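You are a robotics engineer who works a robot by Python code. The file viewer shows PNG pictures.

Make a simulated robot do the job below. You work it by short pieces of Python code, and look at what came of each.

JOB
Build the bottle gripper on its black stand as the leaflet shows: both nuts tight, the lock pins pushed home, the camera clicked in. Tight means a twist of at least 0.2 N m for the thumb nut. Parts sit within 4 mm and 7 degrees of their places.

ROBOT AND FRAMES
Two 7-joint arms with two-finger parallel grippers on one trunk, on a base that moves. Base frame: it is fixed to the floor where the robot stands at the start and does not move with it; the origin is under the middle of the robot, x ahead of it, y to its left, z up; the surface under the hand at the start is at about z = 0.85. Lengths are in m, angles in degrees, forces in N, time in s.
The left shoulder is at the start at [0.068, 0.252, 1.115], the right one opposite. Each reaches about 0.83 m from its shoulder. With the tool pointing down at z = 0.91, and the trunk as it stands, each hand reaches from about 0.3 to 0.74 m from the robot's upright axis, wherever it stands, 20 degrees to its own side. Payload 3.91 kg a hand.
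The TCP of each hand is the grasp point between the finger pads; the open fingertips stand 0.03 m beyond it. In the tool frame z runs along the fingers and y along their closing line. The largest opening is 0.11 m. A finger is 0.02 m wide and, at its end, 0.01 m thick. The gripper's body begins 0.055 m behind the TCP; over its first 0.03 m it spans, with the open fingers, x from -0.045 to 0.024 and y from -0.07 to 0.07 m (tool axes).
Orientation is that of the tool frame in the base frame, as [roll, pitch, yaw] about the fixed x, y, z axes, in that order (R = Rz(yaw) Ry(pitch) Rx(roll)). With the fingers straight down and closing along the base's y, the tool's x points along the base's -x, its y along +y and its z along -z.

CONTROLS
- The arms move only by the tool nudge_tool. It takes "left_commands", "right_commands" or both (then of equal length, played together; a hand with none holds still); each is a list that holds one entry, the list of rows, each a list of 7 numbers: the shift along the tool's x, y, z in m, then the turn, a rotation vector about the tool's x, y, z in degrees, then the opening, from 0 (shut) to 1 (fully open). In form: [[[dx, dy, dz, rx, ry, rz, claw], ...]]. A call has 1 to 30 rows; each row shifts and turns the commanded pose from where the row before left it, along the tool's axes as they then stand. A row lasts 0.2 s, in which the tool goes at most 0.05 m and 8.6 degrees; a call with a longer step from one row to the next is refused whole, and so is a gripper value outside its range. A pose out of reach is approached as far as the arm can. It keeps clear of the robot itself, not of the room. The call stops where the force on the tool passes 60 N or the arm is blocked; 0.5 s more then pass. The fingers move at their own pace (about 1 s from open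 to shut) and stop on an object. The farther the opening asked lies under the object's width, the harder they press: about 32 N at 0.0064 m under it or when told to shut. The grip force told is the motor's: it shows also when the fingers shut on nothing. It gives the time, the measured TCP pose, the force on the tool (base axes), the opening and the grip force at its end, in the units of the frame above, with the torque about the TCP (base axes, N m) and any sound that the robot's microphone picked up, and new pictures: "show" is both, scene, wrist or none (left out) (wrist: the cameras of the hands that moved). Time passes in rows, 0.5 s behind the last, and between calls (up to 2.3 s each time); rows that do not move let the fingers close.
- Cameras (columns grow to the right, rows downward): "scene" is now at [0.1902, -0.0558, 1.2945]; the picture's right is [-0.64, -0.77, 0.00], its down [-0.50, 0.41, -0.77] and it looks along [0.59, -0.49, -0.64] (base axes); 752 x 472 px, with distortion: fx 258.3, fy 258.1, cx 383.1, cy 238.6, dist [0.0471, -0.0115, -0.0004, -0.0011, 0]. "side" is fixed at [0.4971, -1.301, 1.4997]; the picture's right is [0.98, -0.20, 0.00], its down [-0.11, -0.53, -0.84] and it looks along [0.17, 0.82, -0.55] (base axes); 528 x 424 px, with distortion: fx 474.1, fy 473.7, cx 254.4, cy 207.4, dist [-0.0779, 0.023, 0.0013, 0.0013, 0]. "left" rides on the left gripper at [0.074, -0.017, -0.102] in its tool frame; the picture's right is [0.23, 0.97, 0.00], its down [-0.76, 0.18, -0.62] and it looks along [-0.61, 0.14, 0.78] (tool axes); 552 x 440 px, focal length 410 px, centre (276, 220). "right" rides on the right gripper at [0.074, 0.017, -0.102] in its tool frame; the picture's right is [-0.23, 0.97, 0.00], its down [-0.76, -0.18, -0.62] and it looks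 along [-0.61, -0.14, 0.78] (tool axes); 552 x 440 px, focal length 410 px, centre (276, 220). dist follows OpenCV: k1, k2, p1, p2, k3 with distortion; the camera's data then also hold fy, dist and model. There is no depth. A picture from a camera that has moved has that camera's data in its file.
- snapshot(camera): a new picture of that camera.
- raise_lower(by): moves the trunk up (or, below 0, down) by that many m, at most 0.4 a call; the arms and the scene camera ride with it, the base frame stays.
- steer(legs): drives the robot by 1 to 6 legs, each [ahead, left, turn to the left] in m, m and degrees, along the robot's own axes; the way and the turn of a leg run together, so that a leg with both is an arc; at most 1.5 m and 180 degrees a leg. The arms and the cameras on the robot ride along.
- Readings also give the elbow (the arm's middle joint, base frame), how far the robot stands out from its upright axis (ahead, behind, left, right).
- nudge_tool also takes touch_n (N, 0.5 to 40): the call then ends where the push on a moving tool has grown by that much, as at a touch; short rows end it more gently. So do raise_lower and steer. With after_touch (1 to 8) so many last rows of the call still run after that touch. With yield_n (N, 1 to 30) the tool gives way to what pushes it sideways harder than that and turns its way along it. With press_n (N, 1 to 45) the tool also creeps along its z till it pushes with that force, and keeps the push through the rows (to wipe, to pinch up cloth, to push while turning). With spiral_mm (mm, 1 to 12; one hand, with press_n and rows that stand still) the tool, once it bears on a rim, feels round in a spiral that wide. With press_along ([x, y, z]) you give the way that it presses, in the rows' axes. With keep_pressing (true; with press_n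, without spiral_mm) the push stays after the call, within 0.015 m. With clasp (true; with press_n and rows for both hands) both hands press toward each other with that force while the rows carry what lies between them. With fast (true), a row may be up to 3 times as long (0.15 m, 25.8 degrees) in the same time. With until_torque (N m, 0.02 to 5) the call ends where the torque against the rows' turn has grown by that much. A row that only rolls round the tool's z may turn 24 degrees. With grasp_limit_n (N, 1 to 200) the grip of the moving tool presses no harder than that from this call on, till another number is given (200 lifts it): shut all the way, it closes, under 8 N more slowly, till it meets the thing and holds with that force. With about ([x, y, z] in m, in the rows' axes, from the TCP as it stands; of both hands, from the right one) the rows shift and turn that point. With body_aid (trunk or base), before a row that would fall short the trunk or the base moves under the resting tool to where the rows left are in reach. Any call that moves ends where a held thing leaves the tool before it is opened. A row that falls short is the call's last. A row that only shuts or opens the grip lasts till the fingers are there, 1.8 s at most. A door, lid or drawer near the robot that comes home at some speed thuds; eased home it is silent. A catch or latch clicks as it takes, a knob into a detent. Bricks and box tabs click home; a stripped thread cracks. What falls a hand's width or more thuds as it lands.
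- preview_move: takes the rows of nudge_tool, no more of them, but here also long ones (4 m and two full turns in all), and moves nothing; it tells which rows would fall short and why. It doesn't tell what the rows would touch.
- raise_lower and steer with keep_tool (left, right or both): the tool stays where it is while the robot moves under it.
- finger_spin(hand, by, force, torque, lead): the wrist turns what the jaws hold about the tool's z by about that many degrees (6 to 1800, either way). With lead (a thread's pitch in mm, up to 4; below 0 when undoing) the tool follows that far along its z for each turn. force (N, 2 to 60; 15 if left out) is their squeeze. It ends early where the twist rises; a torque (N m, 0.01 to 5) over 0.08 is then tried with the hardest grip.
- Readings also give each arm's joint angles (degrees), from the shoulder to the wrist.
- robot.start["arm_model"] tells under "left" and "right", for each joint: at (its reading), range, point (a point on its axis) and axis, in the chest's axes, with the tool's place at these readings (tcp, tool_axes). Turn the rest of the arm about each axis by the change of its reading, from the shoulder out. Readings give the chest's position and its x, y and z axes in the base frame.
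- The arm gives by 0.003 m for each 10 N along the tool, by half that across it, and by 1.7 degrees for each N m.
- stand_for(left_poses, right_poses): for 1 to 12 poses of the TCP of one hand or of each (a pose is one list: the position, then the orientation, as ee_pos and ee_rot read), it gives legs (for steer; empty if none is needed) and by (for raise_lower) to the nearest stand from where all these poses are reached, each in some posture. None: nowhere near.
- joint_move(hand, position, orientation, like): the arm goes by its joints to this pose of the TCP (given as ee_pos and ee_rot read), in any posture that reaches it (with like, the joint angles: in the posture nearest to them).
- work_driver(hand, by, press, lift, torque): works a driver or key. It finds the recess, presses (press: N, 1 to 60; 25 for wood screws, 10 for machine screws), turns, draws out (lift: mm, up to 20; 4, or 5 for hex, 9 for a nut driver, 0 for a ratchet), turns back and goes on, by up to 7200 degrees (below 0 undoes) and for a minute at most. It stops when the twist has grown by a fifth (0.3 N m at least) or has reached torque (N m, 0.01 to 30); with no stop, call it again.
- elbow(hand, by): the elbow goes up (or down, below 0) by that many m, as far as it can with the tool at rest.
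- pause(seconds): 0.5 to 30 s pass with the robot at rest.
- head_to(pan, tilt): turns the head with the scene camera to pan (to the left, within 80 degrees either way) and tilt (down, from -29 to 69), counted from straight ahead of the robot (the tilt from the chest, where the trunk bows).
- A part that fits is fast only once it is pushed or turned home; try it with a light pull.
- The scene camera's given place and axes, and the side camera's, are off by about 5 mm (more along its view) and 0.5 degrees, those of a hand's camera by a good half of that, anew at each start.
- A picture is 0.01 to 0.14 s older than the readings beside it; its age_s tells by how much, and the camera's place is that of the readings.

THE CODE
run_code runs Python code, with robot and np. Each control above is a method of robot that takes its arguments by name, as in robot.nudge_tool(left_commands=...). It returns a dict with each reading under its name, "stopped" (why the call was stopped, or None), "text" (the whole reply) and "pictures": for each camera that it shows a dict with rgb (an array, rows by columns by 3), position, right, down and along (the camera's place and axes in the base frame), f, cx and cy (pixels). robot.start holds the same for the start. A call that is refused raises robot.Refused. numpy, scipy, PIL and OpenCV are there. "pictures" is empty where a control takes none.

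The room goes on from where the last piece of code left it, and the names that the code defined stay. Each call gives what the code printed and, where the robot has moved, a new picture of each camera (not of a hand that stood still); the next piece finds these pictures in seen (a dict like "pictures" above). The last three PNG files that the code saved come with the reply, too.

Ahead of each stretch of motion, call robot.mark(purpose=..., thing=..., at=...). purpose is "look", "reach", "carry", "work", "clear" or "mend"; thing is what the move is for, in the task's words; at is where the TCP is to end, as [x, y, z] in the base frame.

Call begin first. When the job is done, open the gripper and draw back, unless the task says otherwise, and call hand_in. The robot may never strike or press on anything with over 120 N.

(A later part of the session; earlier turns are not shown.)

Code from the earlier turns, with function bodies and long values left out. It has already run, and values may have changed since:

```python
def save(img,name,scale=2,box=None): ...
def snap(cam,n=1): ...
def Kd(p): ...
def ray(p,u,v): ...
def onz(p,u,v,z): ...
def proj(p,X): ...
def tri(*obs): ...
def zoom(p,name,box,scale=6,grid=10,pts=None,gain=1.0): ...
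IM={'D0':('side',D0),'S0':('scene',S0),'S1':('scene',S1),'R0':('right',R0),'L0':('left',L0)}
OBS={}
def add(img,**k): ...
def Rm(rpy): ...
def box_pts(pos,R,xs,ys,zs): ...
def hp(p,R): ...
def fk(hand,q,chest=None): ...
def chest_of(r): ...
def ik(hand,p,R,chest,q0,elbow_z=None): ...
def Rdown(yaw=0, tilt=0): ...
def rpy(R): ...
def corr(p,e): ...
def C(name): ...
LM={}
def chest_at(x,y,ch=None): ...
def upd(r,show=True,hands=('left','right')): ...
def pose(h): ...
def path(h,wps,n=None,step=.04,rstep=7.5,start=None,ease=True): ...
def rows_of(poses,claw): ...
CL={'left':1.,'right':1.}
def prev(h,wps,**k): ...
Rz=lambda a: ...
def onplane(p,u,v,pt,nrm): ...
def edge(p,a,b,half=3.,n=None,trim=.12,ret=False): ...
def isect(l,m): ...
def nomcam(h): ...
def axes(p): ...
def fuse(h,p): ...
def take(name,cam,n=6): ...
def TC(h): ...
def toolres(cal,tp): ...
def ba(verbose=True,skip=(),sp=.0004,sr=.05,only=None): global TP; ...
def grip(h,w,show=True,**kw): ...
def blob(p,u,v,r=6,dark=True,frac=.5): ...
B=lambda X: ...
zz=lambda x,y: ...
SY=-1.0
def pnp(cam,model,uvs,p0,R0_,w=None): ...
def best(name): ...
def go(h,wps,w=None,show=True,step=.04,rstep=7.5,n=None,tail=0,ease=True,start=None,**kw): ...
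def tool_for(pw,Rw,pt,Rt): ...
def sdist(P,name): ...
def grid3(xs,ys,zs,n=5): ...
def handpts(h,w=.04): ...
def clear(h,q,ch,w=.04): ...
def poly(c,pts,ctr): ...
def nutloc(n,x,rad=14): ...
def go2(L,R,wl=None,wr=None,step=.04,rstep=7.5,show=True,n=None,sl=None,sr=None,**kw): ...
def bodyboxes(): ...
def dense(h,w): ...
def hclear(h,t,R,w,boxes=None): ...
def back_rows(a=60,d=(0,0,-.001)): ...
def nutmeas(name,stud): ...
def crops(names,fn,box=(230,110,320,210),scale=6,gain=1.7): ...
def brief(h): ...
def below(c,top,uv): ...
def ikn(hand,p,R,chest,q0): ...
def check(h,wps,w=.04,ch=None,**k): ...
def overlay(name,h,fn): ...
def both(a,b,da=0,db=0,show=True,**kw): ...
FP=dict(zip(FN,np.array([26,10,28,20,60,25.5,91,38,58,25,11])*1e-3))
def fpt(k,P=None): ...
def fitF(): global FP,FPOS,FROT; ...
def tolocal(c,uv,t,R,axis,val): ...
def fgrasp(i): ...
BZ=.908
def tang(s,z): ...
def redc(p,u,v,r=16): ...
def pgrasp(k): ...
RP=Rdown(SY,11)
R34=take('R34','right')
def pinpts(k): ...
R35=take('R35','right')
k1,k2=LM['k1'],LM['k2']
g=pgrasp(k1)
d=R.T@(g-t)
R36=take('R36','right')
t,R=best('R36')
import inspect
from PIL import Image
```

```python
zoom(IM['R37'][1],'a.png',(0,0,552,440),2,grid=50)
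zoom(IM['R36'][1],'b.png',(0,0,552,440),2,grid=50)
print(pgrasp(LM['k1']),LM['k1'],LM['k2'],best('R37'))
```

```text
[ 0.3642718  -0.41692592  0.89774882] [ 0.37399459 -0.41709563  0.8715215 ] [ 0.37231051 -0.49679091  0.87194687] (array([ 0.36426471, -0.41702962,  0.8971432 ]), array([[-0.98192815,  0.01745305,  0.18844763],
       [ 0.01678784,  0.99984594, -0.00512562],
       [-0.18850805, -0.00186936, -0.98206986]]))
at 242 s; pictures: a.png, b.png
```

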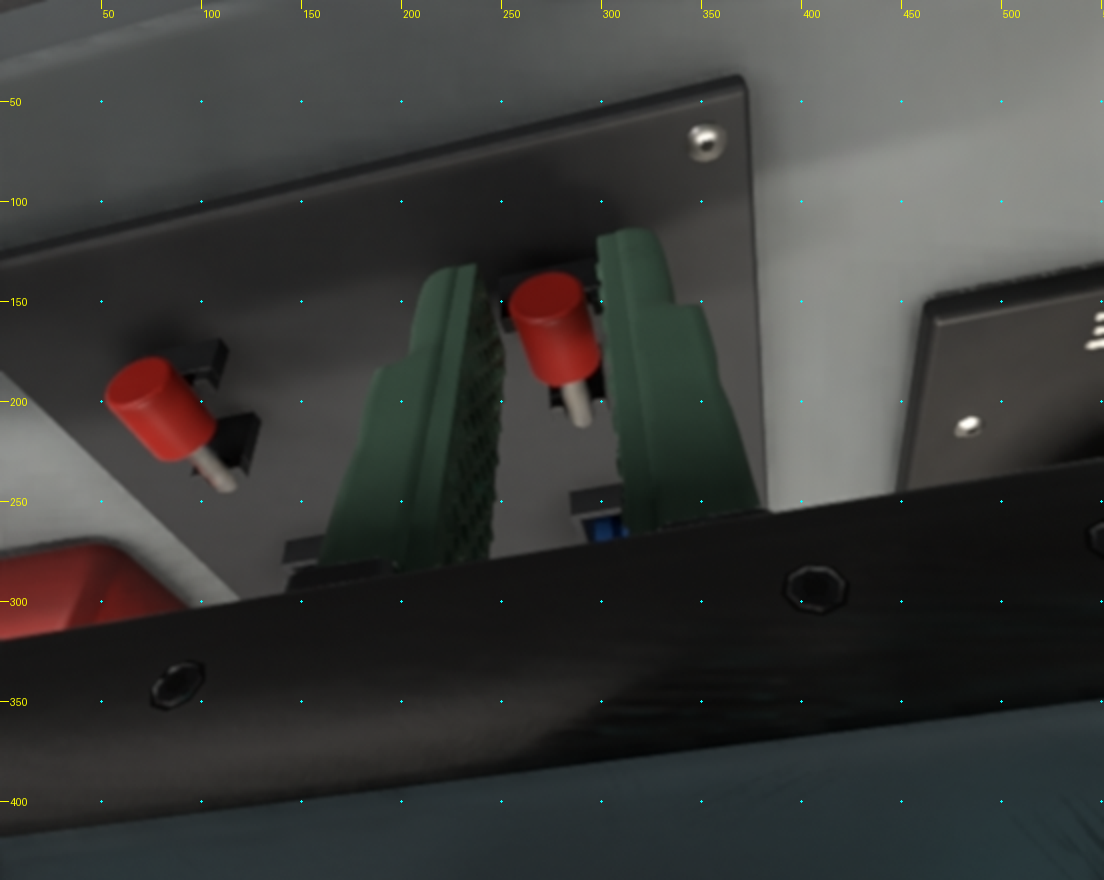

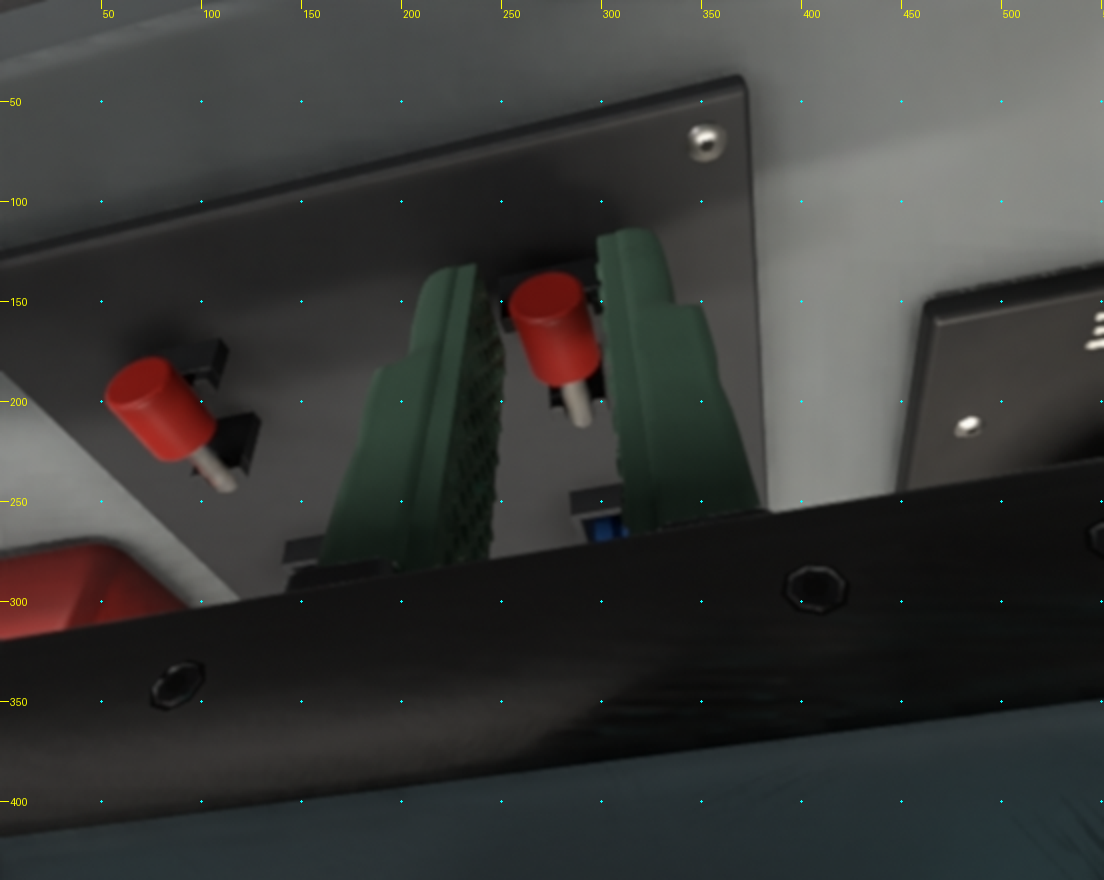

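```python
print(list(IM.keys()))
c=C('R37')
zoom(IM['R37'][1],'a.png',(30,150,150,260),8,grid=10,gain=3.5)
zoom(IM['R37'][1],'b.png',(200,100,340,230),7,grid=10,gain=3.0)
c=C('R35'); print(proj(c,LM['k1']),proj(c,LM['k2']))
u,v=np.ravel(proj(c,LM['k1'])).astype(int)
zoom(IM['R35'][1],'c.png',(u-60,v-55,u+60,v+55),8,grid=10,gain=3.5)
```

```text
['D0', 'S0', 'S1', 'R0', 'L0', 'S2', 'R1', 'L1', 'R2', 'R3', 'L2', 'R4', 'R5', 'R6', 'S3', 'D1', 'R7', 'R8', 'R9', 'S4', 'L3', 'L4', 'R10', 'L5', 'R11', 'L6', 'R12', 'L7', 'R13', 'S5', 'R14', 'L8', 'R15', 'R16', 'R17', 'R18', 'R19', 'Rn0', 'Rn1', 'Rn2', 'Rn3', 'Rn4', 'Rn5', 'Rn6', 'Rt0', 'Rt1', 'S6', 'D2', 'L9', 'R20', 'L10', 'L11', 'Ln0', 'Ln1', 'Ln2', 'Ln3', 'Ln4', 'Ln5', 'Lt0', 'Lt1', 'R21', 'R22', 'R23', 'R24', 'R25', 'R26', 'R27', 'R28', 'S7', 'R29', 'R30', 'R31', 'R32', 'R33', 'R34', 'S8', 'R35', 'R36', 'R37']
[[275.73610966 158.87519174]] [[ 78.29683148 199.52143465]]
at 242 s; pictures: a.png, b.png, c.png
```

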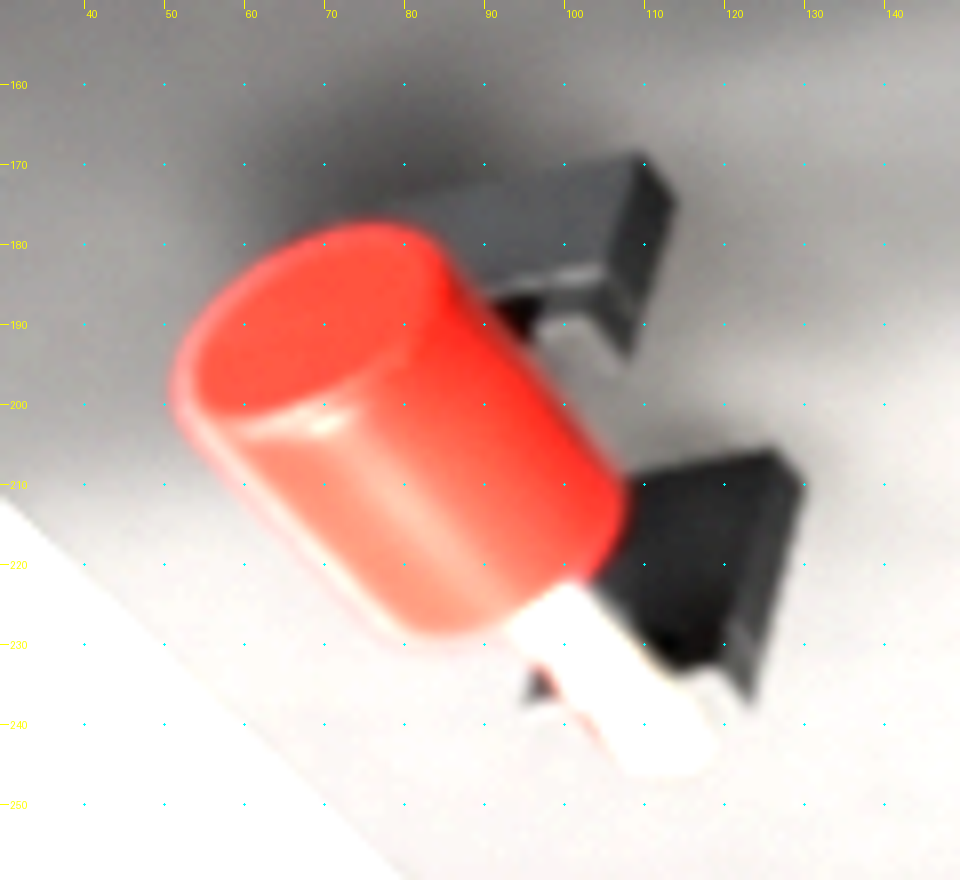

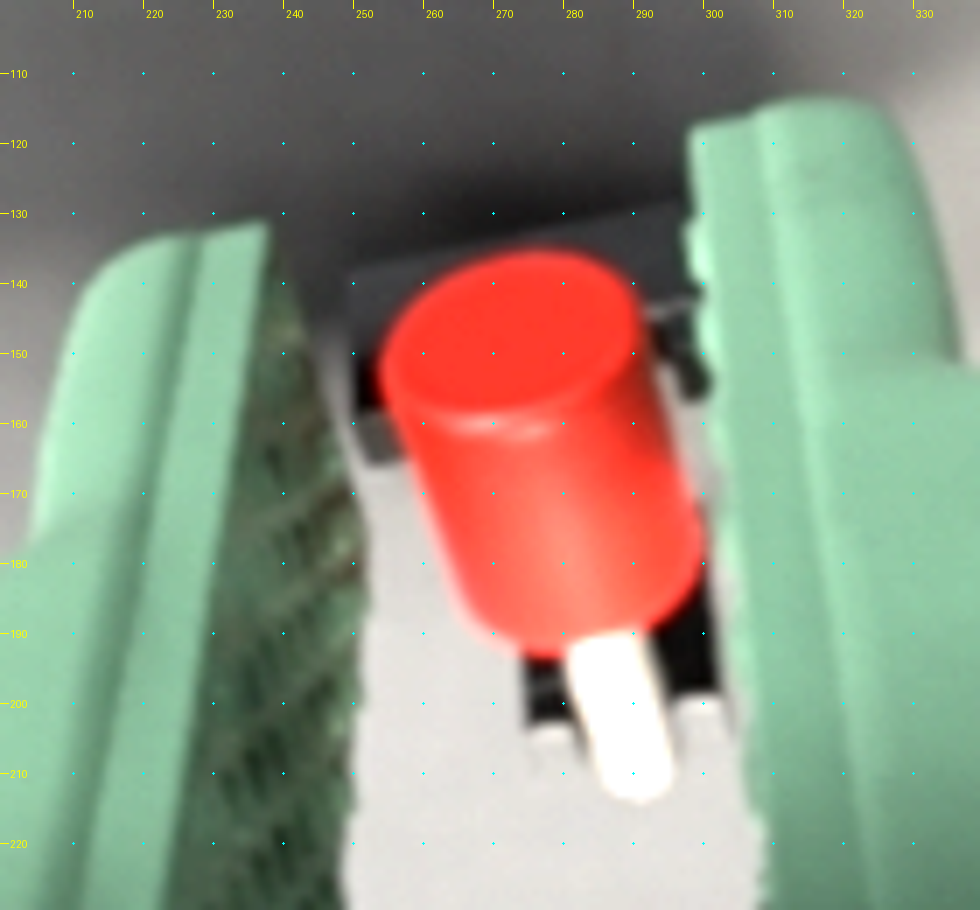

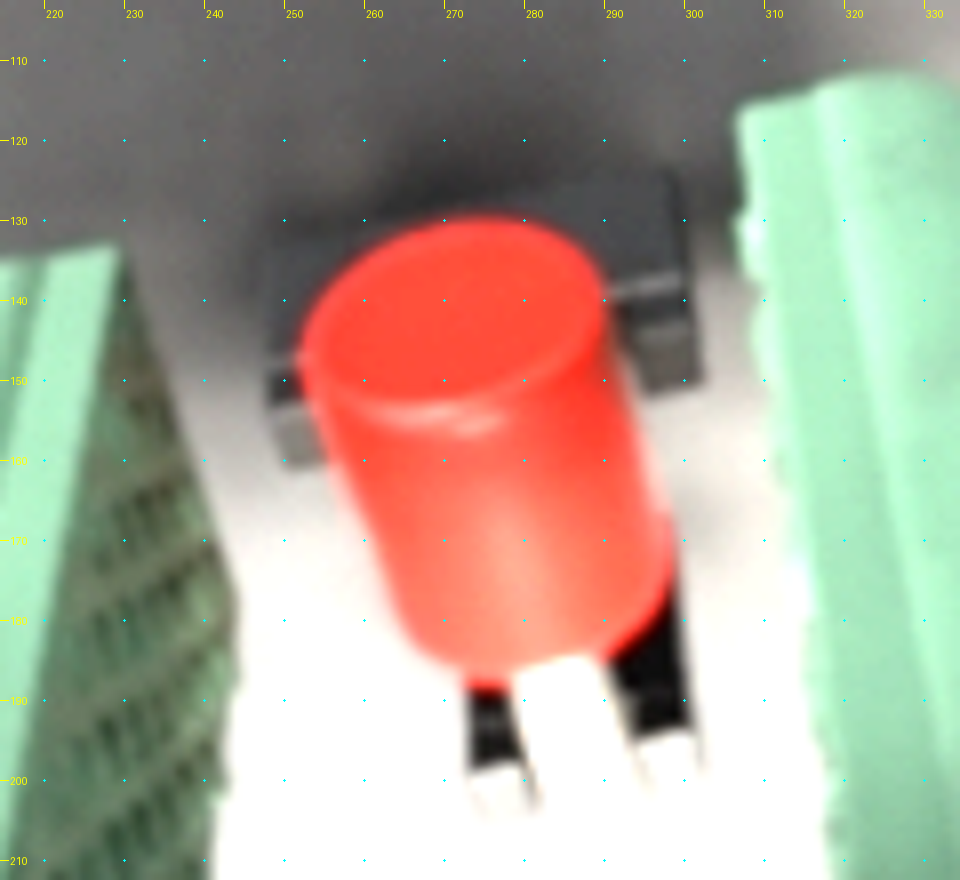

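```python
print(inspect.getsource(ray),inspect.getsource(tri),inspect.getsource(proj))
def tri2(rays):
    A=np.zeros((3,3));b=np.zeros(3)
    for o,d in rays:
        d=d/np.linalg.norm(d);M=np.eye(3)-np.outer(d,d);A+=M;b+=M@o
    x=np.linalg.solve(A,b); return x,[np.linalg.norm(np.cross(x-o,d/np.linalg.norm(d))) for o,d in rays]
print(ray(C('R37'),100,100))
print({k:np.round(v,4) for k,v in LM.items()})
```

```text
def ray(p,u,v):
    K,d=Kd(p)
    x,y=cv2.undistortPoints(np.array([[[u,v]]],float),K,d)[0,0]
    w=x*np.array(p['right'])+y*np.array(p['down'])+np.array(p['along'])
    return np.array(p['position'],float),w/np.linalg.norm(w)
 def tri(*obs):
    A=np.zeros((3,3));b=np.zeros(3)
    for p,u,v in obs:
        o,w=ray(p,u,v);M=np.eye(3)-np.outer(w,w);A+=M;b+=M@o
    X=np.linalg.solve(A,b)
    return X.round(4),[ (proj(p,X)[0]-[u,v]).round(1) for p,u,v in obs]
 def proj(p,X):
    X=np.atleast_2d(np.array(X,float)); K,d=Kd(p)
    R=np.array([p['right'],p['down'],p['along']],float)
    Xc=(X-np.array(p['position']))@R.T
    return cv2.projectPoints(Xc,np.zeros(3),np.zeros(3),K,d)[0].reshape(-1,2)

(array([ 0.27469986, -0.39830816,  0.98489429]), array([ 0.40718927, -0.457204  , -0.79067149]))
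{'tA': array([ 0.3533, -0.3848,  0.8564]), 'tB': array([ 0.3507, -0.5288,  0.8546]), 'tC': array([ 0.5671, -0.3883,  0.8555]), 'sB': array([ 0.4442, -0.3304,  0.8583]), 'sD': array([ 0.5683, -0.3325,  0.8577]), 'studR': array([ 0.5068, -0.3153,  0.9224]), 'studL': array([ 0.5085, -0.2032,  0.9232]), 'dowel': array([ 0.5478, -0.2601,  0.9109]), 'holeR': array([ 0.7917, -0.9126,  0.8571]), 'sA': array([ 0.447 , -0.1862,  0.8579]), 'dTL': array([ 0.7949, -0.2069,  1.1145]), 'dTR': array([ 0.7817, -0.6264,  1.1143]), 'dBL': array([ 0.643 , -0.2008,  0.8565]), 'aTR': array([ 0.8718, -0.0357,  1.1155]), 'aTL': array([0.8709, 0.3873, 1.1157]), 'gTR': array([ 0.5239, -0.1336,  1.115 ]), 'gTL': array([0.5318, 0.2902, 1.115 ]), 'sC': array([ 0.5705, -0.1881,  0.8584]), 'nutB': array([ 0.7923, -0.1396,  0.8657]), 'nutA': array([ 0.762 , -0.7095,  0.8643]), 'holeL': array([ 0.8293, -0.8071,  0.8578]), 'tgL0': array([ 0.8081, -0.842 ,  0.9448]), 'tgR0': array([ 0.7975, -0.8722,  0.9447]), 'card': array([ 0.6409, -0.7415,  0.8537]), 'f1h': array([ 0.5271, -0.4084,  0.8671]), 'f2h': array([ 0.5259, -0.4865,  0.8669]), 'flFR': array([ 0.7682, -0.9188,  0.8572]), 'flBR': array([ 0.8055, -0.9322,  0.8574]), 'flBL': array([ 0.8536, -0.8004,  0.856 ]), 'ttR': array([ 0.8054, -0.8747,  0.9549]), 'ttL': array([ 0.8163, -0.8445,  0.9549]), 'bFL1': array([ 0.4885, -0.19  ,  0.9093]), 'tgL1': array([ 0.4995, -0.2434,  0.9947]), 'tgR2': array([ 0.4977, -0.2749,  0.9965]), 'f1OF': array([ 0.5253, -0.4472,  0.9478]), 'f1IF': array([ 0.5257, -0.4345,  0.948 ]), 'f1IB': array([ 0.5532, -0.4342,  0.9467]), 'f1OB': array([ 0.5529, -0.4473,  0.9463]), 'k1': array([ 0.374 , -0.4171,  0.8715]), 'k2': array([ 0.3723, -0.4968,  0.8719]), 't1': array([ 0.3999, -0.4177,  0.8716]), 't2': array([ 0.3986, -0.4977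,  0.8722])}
at 242 s; pictures: none, as the robot has not moved
```

```python
off=Rz(SY)@[0,.08,0]
for nm,a,b in [('lip far top',(108.3,194.3),(302,150)),('lip near top',(104.2,188.3),(300,142)),('lip base',(105,183),(299.5,137)),('bottom',(109.7,168.3),(299,123.5)),('fork far top',(123.5,238),(302.5,199.5)),('fork bottom',(126,205),(298,166))]:
    o,d=ray(C('R37'),*a); print(nm,tri2([(o+off,d),ray(C('R35'),*b)]))
p,R=best('R37')
for x in (-.01,-.005,0,.005,.01): print(x,p+R@[x,0,.03])
# fingertip corner in the picture
print(proj(C('R37'),[p+R@[x,y,.03] for x in(.01,-.01) for y in(.0105,-.0105)]))
```

```text
lip far top (array([ 0.37642599, -0.40732611,  0.86675805]), [np.float64(0.0001067729963303661), np.float64(0.00010677299633047571)])
lip near top (array([ 0.37316527, -0.40735498,  0.86622764]), [np.float64(7.413949191679192e-05), np.float64(7.413949191688178e-05)])
lip base (array([ 0.37263263, -0.40725148,  0.86386297]), [np.float64(9.876551069744546e-06), np.float64(9.876551069606508e-06)])
bottom (array([ 0.37217097, -0.40673204,  0.85605962]), [np.float64(0.00015719461471869566), np.float64(0.00015719461471881588)])
fork far top (array([ 0.39795274, -0.41176188,  0.87174591]), [np.float64(2.998389141159181e-05), np.float64(2.9983891411644566e-05)])
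fork bottom (array([ 0.39365441, -0.41147801,  0.85608996]), [np.float64(2.170425786871187e-05), np.float64(2.1704257868626484e-05)])
-0.01 [ 0.37973742 -0.41735127  0.86956618]
-0.005 [ 0.37482778 -0.41726733  0.86862364]
0 [ 0.36991814 -0.41718339  0.8676811 ]
0.005 [ 0.3650085  -0.41709945  0.86673856]
0.01 [ 0.36009886 -0.41701551  0.86579602]
[[297.0653872  117.87236237]
 [238.88924973 130.5698922 ]
 [307.48093834 166.21618786]
 [253.61975493 177.02611745]]
at 242 s; pictures: none, as the robot has not moved
```

```python
robot.mark(purpose='mend',thing='lock pin',at=[0.3643,-0.4170,0.8991])
d=RP.T@np.array([0,0,.002]); w=.026/.11
rows=[[0,0,0,0,0,0,w],[*d,0,0,0,w],[0,0,0,0,0,0,w],[0,0,0,0,0,0,0]]
r=upd(robot.nudge_tool(right_commands=[[list(map(float,x)) for x in rows]]),True,('right',))
take('R38','right'); print(best('R38'))
zoom(IM['R38'][1],'b.png',(200,100,340,230),7,grid=10,gain=2.0)
```

```text
time: 243.3
right_ee_pos: [0.3628, -0.4165, 0.8994]
right_ee_rot: [-179.9, 10.9, 179.0]
right_ft_force: [0.0, 0.2, -0.2]
right_mean force: [-0.11, -0.02, -0.14]
right_moment: [-0.02, 0.02, 0.02]
right_grip_width: 0.0122
right_finger_force: 31.9
right_joint angles: [129.7, 33.1, -108.1, 136.4, 77.0, -77.7, 105.1]
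right_elbow: [0.3585, -0.7142, 1.1676]
right joints allow a turn about the tool's z of: [70.0, -280.0]
trunk travel left (down, up): [-0.381, 0.134]
robot x, y, heading: [0.0013, -0.2995, -0.5]
chest position: [0.0537, -0.2999, 1.1279]
(array([ 0.36295362, -0.41667241,  0.89942981]), array([[-0.98194116,  0.01805936,  0.18832265],
       [ 0.0175367 ,  0.99983636, -0.0044413 ],
       [-0.18837204, -0.00105854, -0.98209717]]))
at 243 s; pictures: scene, right, side, b.png
```

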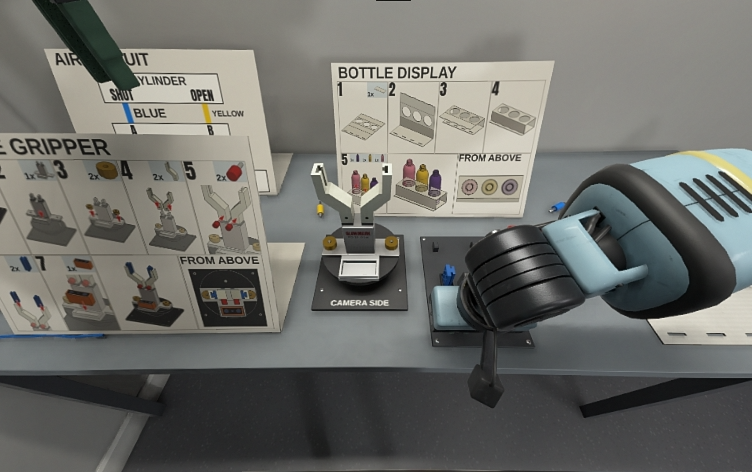

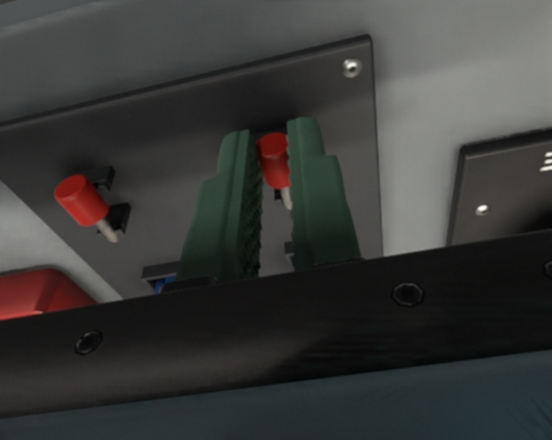

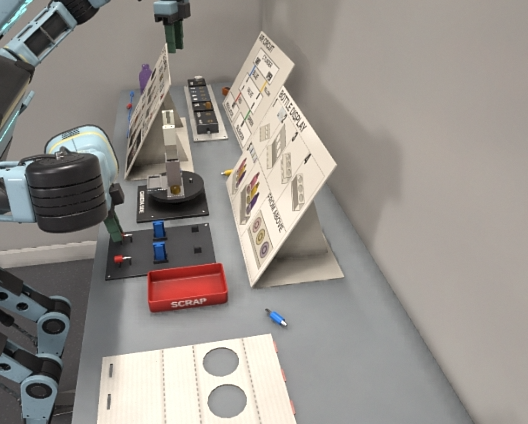

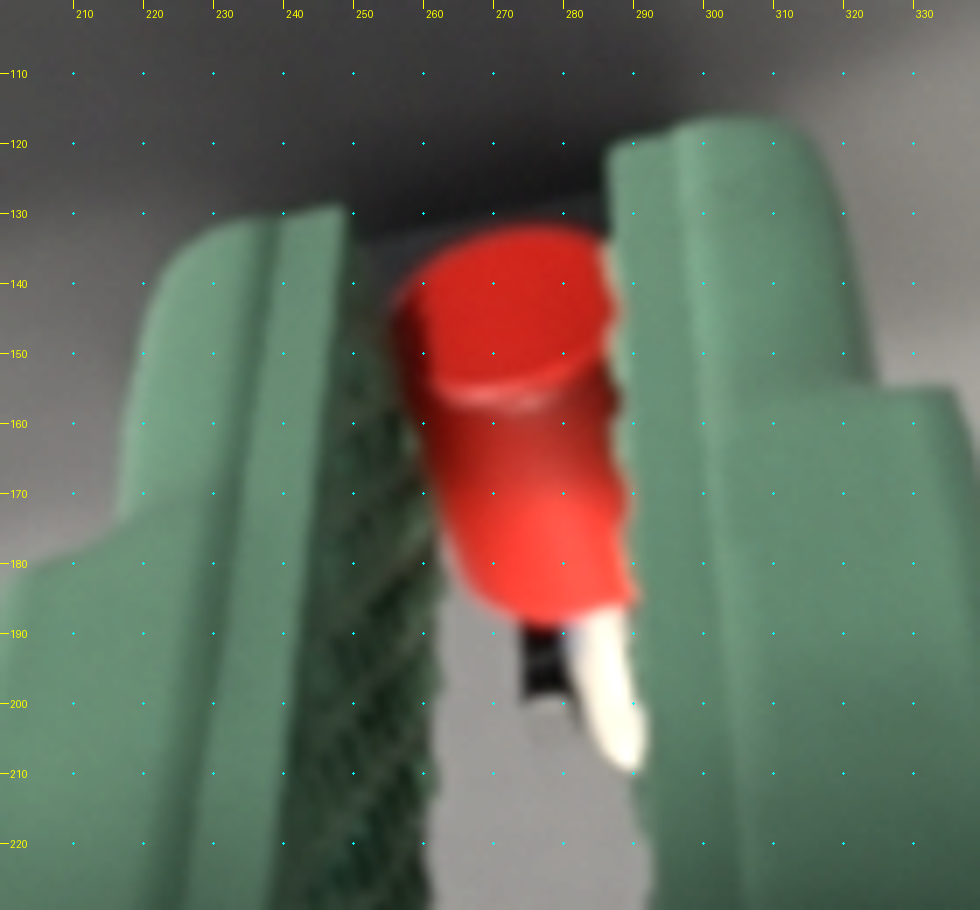

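```python
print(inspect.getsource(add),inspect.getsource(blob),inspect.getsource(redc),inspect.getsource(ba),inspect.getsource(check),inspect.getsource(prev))
c=C('R38')
print({k:proj(c,LM[k]).round(1) for k in('tA','sB','k2','t2','k1','t1')})
try: print({k:v for k,v in OBS.items() if k in('R35','R36','R34')})
except Exception as e: print(e)
```

```text
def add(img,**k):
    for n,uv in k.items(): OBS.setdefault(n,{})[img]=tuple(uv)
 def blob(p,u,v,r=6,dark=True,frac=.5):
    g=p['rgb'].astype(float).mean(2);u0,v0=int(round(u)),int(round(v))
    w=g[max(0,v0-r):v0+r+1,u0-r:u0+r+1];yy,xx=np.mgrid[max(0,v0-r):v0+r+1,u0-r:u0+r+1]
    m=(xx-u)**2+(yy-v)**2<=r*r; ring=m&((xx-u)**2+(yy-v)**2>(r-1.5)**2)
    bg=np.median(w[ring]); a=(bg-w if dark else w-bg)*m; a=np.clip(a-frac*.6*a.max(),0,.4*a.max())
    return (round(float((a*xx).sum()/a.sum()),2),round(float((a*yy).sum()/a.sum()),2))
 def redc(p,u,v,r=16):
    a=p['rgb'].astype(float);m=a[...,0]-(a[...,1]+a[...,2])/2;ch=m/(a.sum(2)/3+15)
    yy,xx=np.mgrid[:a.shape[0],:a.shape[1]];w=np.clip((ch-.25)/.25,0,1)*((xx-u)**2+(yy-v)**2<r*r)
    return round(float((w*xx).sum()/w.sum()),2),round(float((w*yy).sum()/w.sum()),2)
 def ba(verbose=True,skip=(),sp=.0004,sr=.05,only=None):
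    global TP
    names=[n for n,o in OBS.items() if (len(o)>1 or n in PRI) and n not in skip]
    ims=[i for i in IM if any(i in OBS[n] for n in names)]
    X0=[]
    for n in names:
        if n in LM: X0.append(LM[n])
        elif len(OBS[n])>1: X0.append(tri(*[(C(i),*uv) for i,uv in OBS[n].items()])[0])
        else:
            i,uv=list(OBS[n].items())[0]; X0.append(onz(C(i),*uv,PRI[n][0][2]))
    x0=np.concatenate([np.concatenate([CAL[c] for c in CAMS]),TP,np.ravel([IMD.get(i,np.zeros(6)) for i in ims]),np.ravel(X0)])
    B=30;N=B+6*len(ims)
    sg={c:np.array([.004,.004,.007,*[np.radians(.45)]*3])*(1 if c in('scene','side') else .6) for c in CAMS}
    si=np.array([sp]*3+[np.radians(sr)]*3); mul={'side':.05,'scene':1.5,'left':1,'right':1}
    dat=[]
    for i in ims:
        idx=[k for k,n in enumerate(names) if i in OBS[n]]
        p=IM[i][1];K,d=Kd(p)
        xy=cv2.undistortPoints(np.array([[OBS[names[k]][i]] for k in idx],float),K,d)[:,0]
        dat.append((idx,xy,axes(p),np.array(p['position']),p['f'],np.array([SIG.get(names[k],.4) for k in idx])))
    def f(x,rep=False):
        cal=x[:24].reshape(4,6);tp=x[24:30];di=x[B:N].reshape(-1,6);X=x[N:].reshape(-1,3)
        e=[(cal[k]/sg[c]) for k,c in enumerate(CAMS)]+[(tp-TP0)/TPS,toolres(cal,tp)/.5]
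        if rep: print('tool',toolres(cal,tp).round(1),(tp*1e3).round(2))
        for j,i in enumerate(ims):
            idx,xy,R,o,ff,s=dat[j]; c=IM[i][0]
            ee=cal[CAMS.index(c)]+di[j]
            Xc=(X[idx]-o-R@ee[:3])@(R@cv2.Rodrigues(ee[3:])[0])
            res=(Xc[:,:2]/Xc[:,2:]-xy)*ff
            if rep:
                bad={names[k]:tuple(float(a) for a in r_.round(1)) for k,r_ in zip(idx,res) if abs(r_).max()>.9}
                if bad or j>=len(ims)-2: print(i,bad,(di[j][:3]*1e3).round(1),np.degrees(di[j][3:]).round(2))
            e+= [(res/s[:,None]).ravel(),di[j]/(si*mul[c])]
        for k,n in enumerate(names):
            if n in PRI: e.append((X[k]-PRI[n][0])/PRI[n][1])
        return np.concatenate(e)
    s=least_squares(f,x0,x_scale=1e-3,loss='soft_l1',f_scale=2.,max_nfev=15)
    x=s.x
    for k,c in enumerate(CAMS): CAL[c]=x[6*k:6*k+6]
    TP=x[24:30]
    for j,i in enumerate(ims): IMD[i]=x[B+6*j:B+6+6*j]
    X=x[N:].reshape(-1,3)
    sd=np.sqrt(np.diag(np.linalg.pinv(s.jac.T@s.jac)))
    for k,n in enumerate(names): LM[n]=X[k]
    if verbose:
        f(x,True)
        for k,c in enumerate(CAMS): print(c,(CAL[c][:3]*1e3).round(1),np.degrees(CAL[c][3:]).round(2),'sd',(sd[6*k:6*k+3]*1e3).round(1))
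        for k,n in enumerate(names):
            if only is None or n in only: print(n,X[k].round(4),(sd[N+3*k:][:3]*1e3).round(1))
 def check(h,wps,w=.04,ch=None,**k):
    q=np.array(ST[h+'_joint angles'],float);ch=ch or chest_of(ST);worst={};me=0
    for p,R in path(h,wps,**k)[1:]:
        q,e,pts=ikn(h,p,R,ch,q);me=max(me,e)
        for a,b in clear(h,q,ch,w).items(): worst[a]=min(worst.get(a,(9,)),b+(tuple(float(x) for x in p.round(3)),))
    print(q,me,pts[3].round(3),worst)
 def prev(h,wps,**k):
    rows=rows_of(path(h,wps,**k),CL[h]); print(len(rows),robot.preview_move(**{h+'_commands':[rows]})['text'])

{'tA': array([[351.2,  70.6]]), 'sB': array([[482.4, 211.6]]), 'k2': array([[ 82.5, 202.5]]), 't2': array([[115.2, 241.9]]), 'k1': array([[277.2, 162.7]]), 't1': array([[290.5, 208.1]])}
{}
at 243 s; pictures: none, as the robot has not moved
```

```python
for im in('R33','R34','R35','R36'):
    print(im,{n:o[im] for n,o in OBS.items() if im in o})
p=IM['R35'][1]
print(blob(p,*OBS['tA']['R35'],r=6,dark=True),blob(p,*OBS['tA']['R35'],r=4,dark=True))
zoom(IM['R38'][1],'a.png',(331,50,371,90),12,pts=proj(c,LM['tA']))
zoom(IM['R38'][1],'b.png',(462,191,502,231),12,pts=proj(c,LM['sB']))
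zoom(IM['R38'][1],'c.png',(40,160,140,260),8,pts=proj(c,pinpts(LM['k2'])),gain=2)
```

```text
R33 {}
R34 {'tA': (346.0, 53.5), 'sB': (474.5, 195.3), 'k1': (275.33, 143.25), 'k2': (87.74, 182.89), 't1': (288.3, 189.0)}
R35 {'tA': (351.0, 65.5), 'k1': (275.71, 158.62), 'k2': (78.3, 199.27)}
R36 {}
(351.38, 67.33) (351.42, 67.18)
at 243 s; pictures: a.png, b.png, c.png
```

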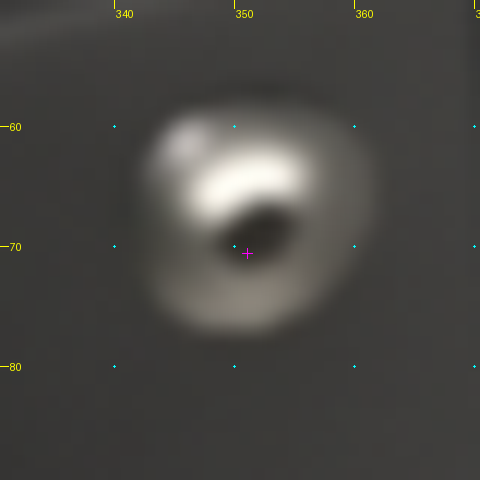

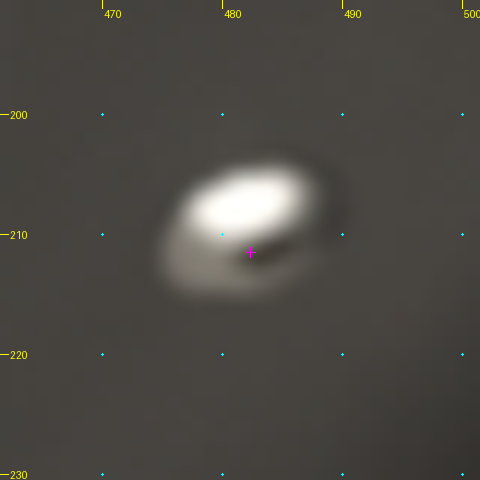

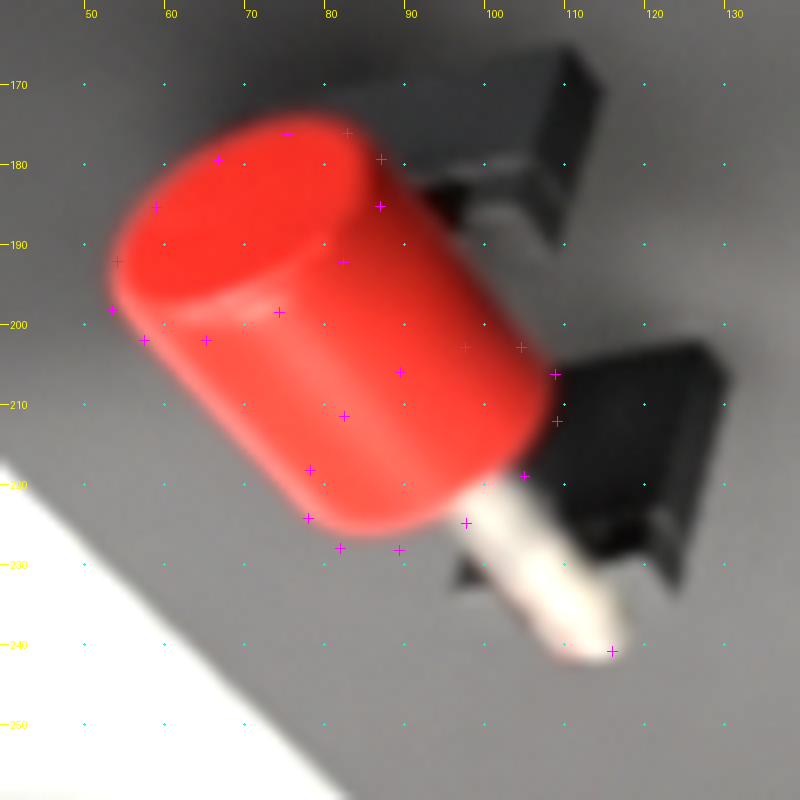

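```python
add('R38',tA=(351.7,68.0),sB=(482.0,209.6),k2=redc(IM['R38'][1],81,200,34))
ba(only=['k1','k2','t1','t2','tgL1','tgR2'])
p,R=best('R38'); print(p,rpy(R))
c=C('R38')
zoom(IM['R38'][1],'c.png',(230,115,330,220),8,pts=proj(c,pinpts(LM['k1'])),gain=2)
kt=R.T@(LM['k1']-p); at_=R.T@Rz(SY)@[1,0,0]; print('knob in tool',kt,at_)
for s in(1,-1):
    hole=tang(s,.9947-BZ)+Rz(SY)@[-.013,0,0]
    Rg=RP
    pre=hole+Rz(SY)@[-.026-.006,0,0]-Rg@kt; fin=hole+Rz(SY)@[-.008,0,0]-Rg@kt
    print(s,hole,pre,fin)
    prev('right',[(p+[0,0,.03],RP),(pre+[-.025,-.01,.0],RP),(pre,RP),(fin,RP)])
    check('right',[(p+[0,0,.03],RP),(pre+[-.025,-.01,.0],RP),(pre,RP),(fin,RP)],w=.013)
```

```text
tool [ 0.1  0.3 -0.2 -0.1  0.1  0.2  0.3 -0.2 -0.2 -0.3 -0.   0.1  0.1 -0.1
  0.1  0.  -0.1  0.   0.1 -0.5 -0.2 -0.3 -0.  -0.1 -0.1 -0.3  0.5  0. ] [  9.54  30.11   0.74  23.24  25.24 -63.72]
D0 {'studL': (0.1, 1.1)} [ 0.  0. -0.] [-0. -0.  0.]
R35 {} [-0.7  0.1 -0.3] [-0.   -0.02 -0.02]
R38 {} [0.  0.6 0.3] [-0.03  0.02 -0.02]
scene [-1.1 -1.9  4.3] [ 0.34 -0.29  0.4 ] sd [0.8 0.9 0.8]
side [ 4.5  2.2 -2.1] [-0.18 -0.35  0.12] sd [2.8 2.2 1.5]
left [-0.2 -0.6 -2. ] [ 0.32  0.03 -0.41] sd [0.2 0.3 0.6]
right [0.3 2.6 0.4] [-0.14  0.13  0.12] sd [0.1 0.3 0.5]
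tgL1 [ 0.4995 -0.2434  0.9946] [0.4 0.2 0.8]
tgR2 [ 0.4977 -0.275   0.9963] [0.8 0.4 1.7]
k1 [ 0.3739 -0.4171  0.8712] [0.5 0.2 0.8]
k2 [ 0.3722 -0.4969  0.8716] [0.3 0.3 0.7]
t1 [ 0.3999 -0.4177  0.8713] [0.4 0.3 0.7]
t2 [ 0.3985 -0.4978  0.8719] [0.4 0.4 1. ]
[ 0.3636333  -0.41675794  0.89971735] [-179.93, 10.89, 179.01]
knob in tool [-0.00474195 -0.00013754  0.029934  ] [-9.82002037e-01  4.14524264e-05  1.88870320e-01]
1 [ 0.49494967 -0.24303736  0.9947    ] [ 0.45259202 -0.24216044  1.02317922] [ 0.47658837 -0.2425793   1.02317922]
9 every row is in reach
[130.1   3.7 -87.5  90.8  90.7 -92.6  87.6] 0 [ 0.396 -0.547  1.187] {'upper': (0.322, 'disp', (0.363, -0.417, 0.919)), 'elbow': (0.3, 'disp', (0.363, -0.417, 0.919)), 'fore': (0.119, 'grip', (0.477, -0.243, 1.023)), 'bulge': (0.154, 'grip', (0.477, -0.243, 1.023)), 'wrist': (0.083, 'grip', (0.477, -0.243, 1.023)), 'hand': (0.053, 'grip', (0.477, -0.243, 1.023))}
-1 [ 0.49439119 -0.27503248  0.9947    ] [ 0.45203355 -0.27415557  1.02317922] [ 0.47602989 -0.27457442  1.02317922]
9 every row is in reach
[130.1   9.2 -87.5  96.2  91.  -92.6  87.6] 0 [ 0.395 -0.578  1.187] {'upper': (0.321, 'disp', (0.363, -0.417, 0.917)), 'elbow': (0.299, 'disp', (0.363, -0.417, 0.917)), 'fore': (0.141, 'grip', (0.476, -0.275, 1.023)), 'bulge': (0.181, 'grip', (0.476, -0.275, 1.023)), 'wrist': (0.109, 'grip', (0.476, -0.275, 1.023)), 'hand': (0.084, 'grip', (0.476, -0.275, 1.023))}
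at 243 s; pictures: scene, side, c.png
```

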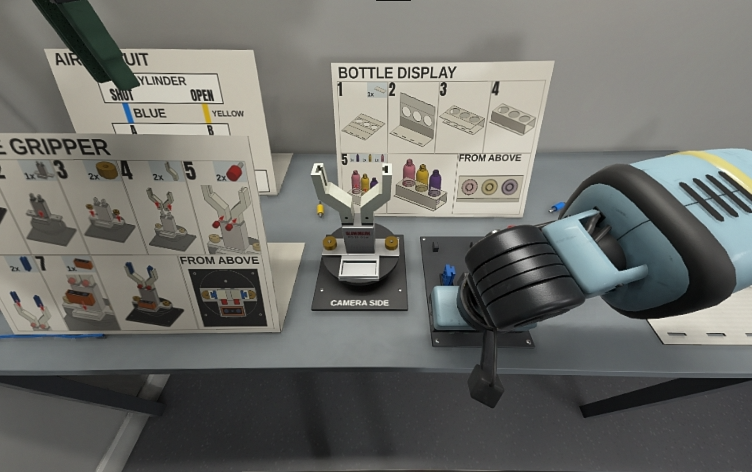

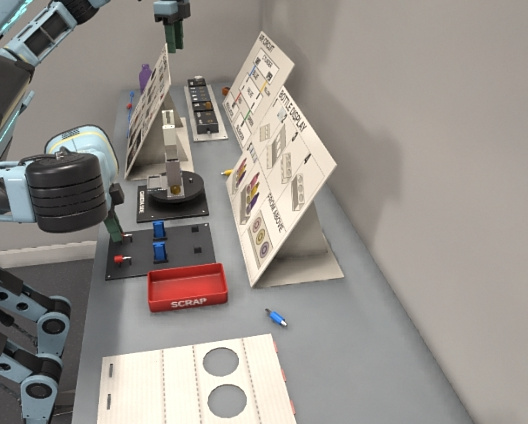

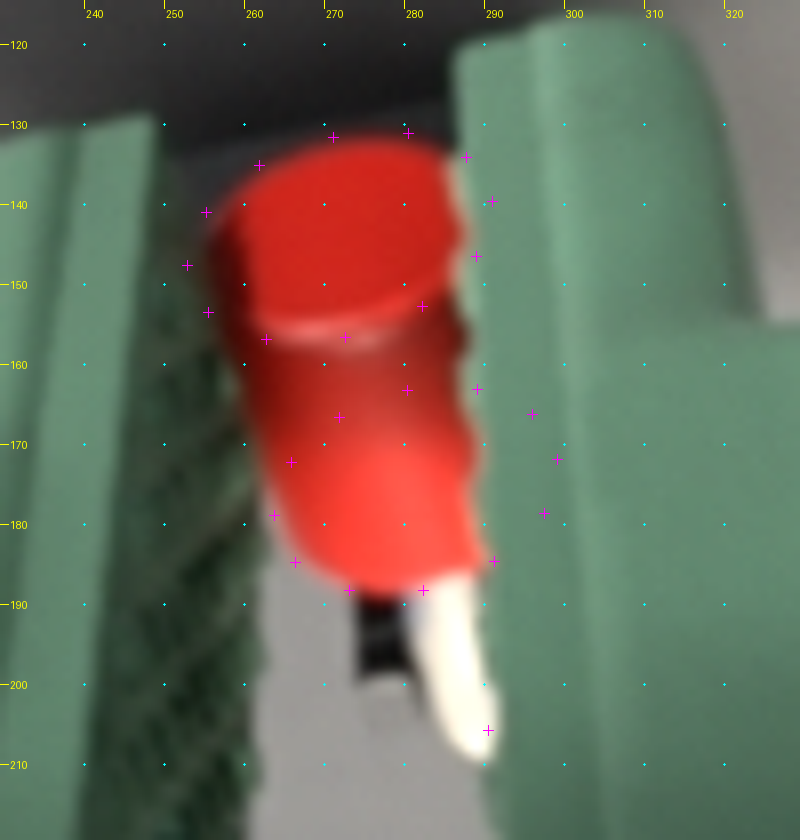

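```python
def hole(s,z=.9947): return tang(s,z-BZ)+Rz(SY)@[-.013,0,0]
EX=Rz(SY)@[1,0,0]; EY=Rz(SY)@[0,1,0]
pre=hole(1)-EX*(.026+.008)-RP@kt
robot.mark(purpose='carry',thing='lock pin',at=pre.round(4).tolist())
p,R=best('R38')
r=go('right',[(p+[0,0,.012],RP),(p+[0.002,0.004,.04],RP),(pre+[-.022,-.025,-.003],RP),(pre,RP)],start='R38',step=.03,tail=1)
take('R39','right'); take('S9','scene')
c=C('R39'); p,R=best('R39'); print(p-pre)
zoom(IM['R39'][1],'a.png',(0,0,552,440),2,grid=50,pts=proj(c,[hole(1),hole(-1),LM['sA'],LM['sB'],LM['studL'],LM['studR']]))
zoom(IM['R39'][1],'c.png',(200,115,340,270),6,pts=proj(c,pinpts(p+R@kt)+[hole(1),hole(-1)]),gain=1.3)
```

```text
time: 245.9
right_ee_pos: [0.4499, -0.2428, 1.0242]
right_ee_rot: [-179.8, 11.3, 178.9]
right_ft_force: [0.8, -0.1, -0.6]
right_moment: [-0.01, -0.01, 0.01]
right_grip_width: 0.0122
right_finger_force: 31.9
right_joint angles: [138.7, 3.9, -94.7, 96.0, 98.3, -85.3, 91.8]
right_elbow: [0.3834, -0.5472, 1.2269]
right joints allow a turn about the tool's z of: [80.0, -260.0]
trunk travel left (down, up): [-0.381, 0.134]
robot x, y, heading: [0.0013, -0.2995, -0.5]
chest position: [0.0548, -0.3007, 1.1244]
[-0.00074889 -0.00033685  0.00069226]
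at 246 s; pictures: scene, right, side, a.png, c.png
```

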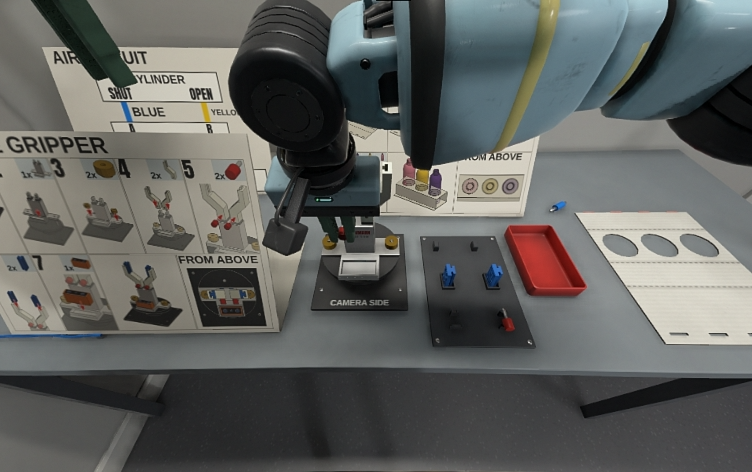

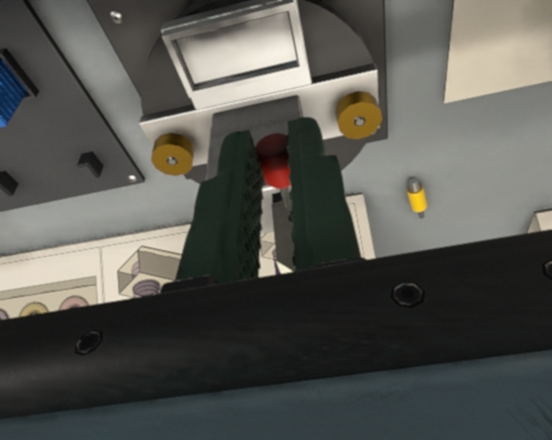

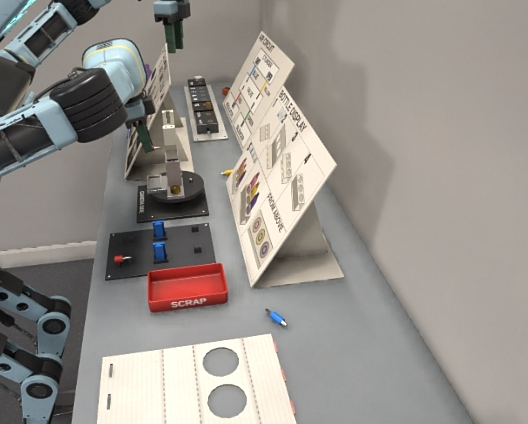

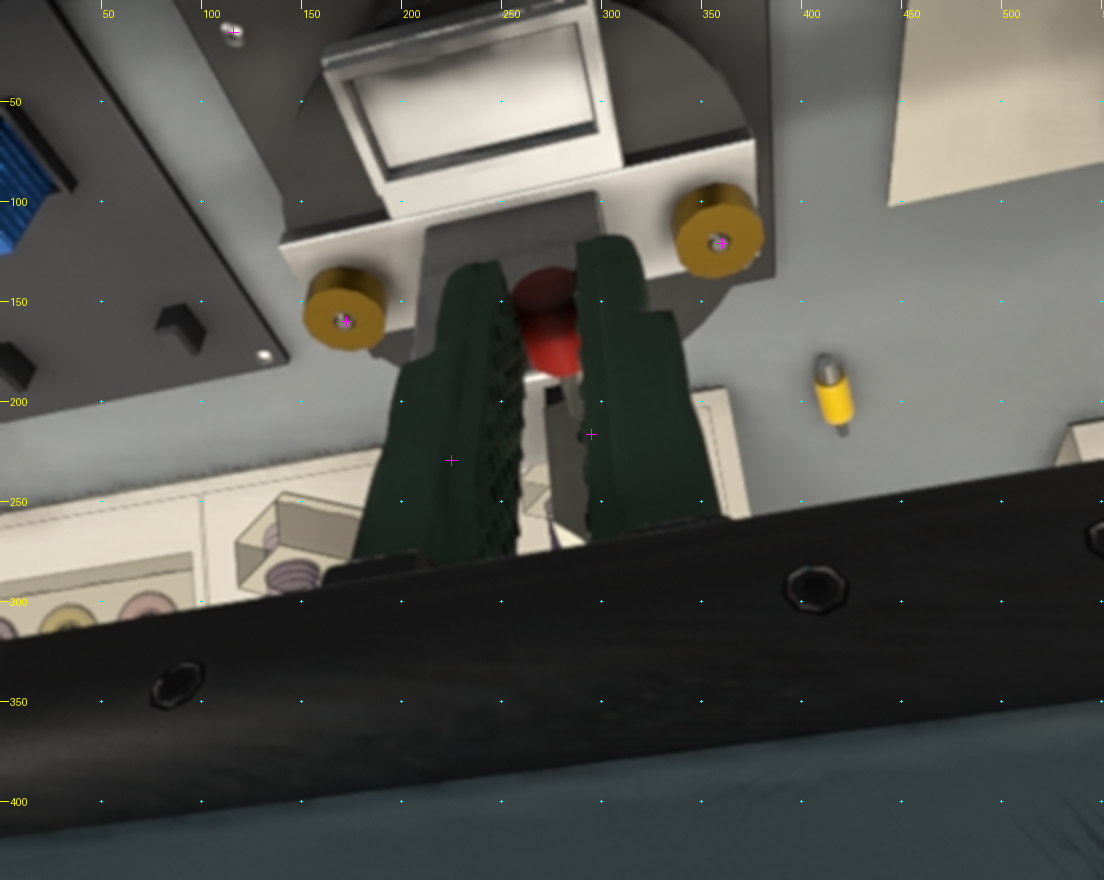

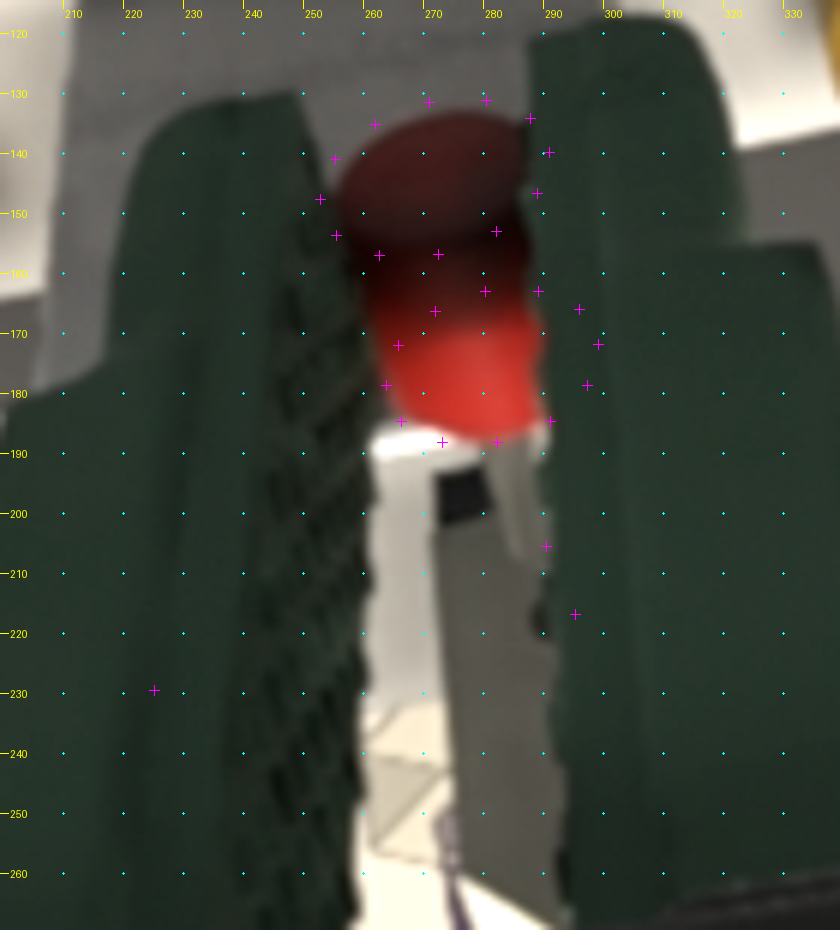

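```python
c=C('R39');pim=IM['R39'][1]
print({k:proj(c,LM[k]).round(1) for k in('sB','tC','studL','studR')})
print(FP)
def multi(name,pts,fn='m.png',r=14,scale=10,gain=1.):
    c=C(name);ims=[]
    for X in pts:
        u,v=proj(c,X)[0];u0,v0=int(round(u)),int(round(v))
        zoom(IM[name][1],'_t.png',(u0-r,v0-r,u0+r,v0+r),scale,grid=5,pts=[(u,v)],gain=gain);ims.append(np.array(Image.open('_t.png')))
    import os;os.remove('_t.png');Image.fromarray(np.hstack(ims)).save(fn)
multi('R39',[LM[k] for k in('sB','tC','studL','studR')])
circ=lambda X,r:[X+r*(np.cos(a)*EY+np.sin(a)*np.array([0,0,1])) for a in np.linspace(0,2*np.pi,8,endpoint=False)]
p,R=best('R39')
zoom(pim,'c.png',(260,175,310,235),16,grid=5,pts=proj(c,circ(hole(1),.00275)+[p+R@(kt+.026*at_)]),gain=2.6)
zoom(IM['S9'][1],'s.png',(310,200,390,260),12,pts=proj(C('S9'),[hole(1),hole(-1),p+R@(kt+.026*at_)]),gain=1.5)
```

```text
{'sB': array([[116.5,  15.9]]), 'tC': array([[132.1, 177.4]]), 'studL': array([[360.7, 121.3]]), 'studR': array([[172.8, 160.2]])}
{'W': np.float64(0.026330303455996122), 'b': np.float64(0.009750542001245317), 'h1': np.float64(0.03193516003785302), 's1': np.float64(0.017803267586272722), 'h2': np.float64(0.060302631617979933), 's2': np.float64(0.02238198364590606), 'H': np.float64(0.09184913766164583), 's3': np.float64(0.035107059249196694), 'h3': np.float64(0.05031120110463447), 'h4': np.float64(0.023120463478514437), 'hz': np.float64(0.011450049194062109)}
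at 246 s; pictures: m.png, c.png, s.png
```

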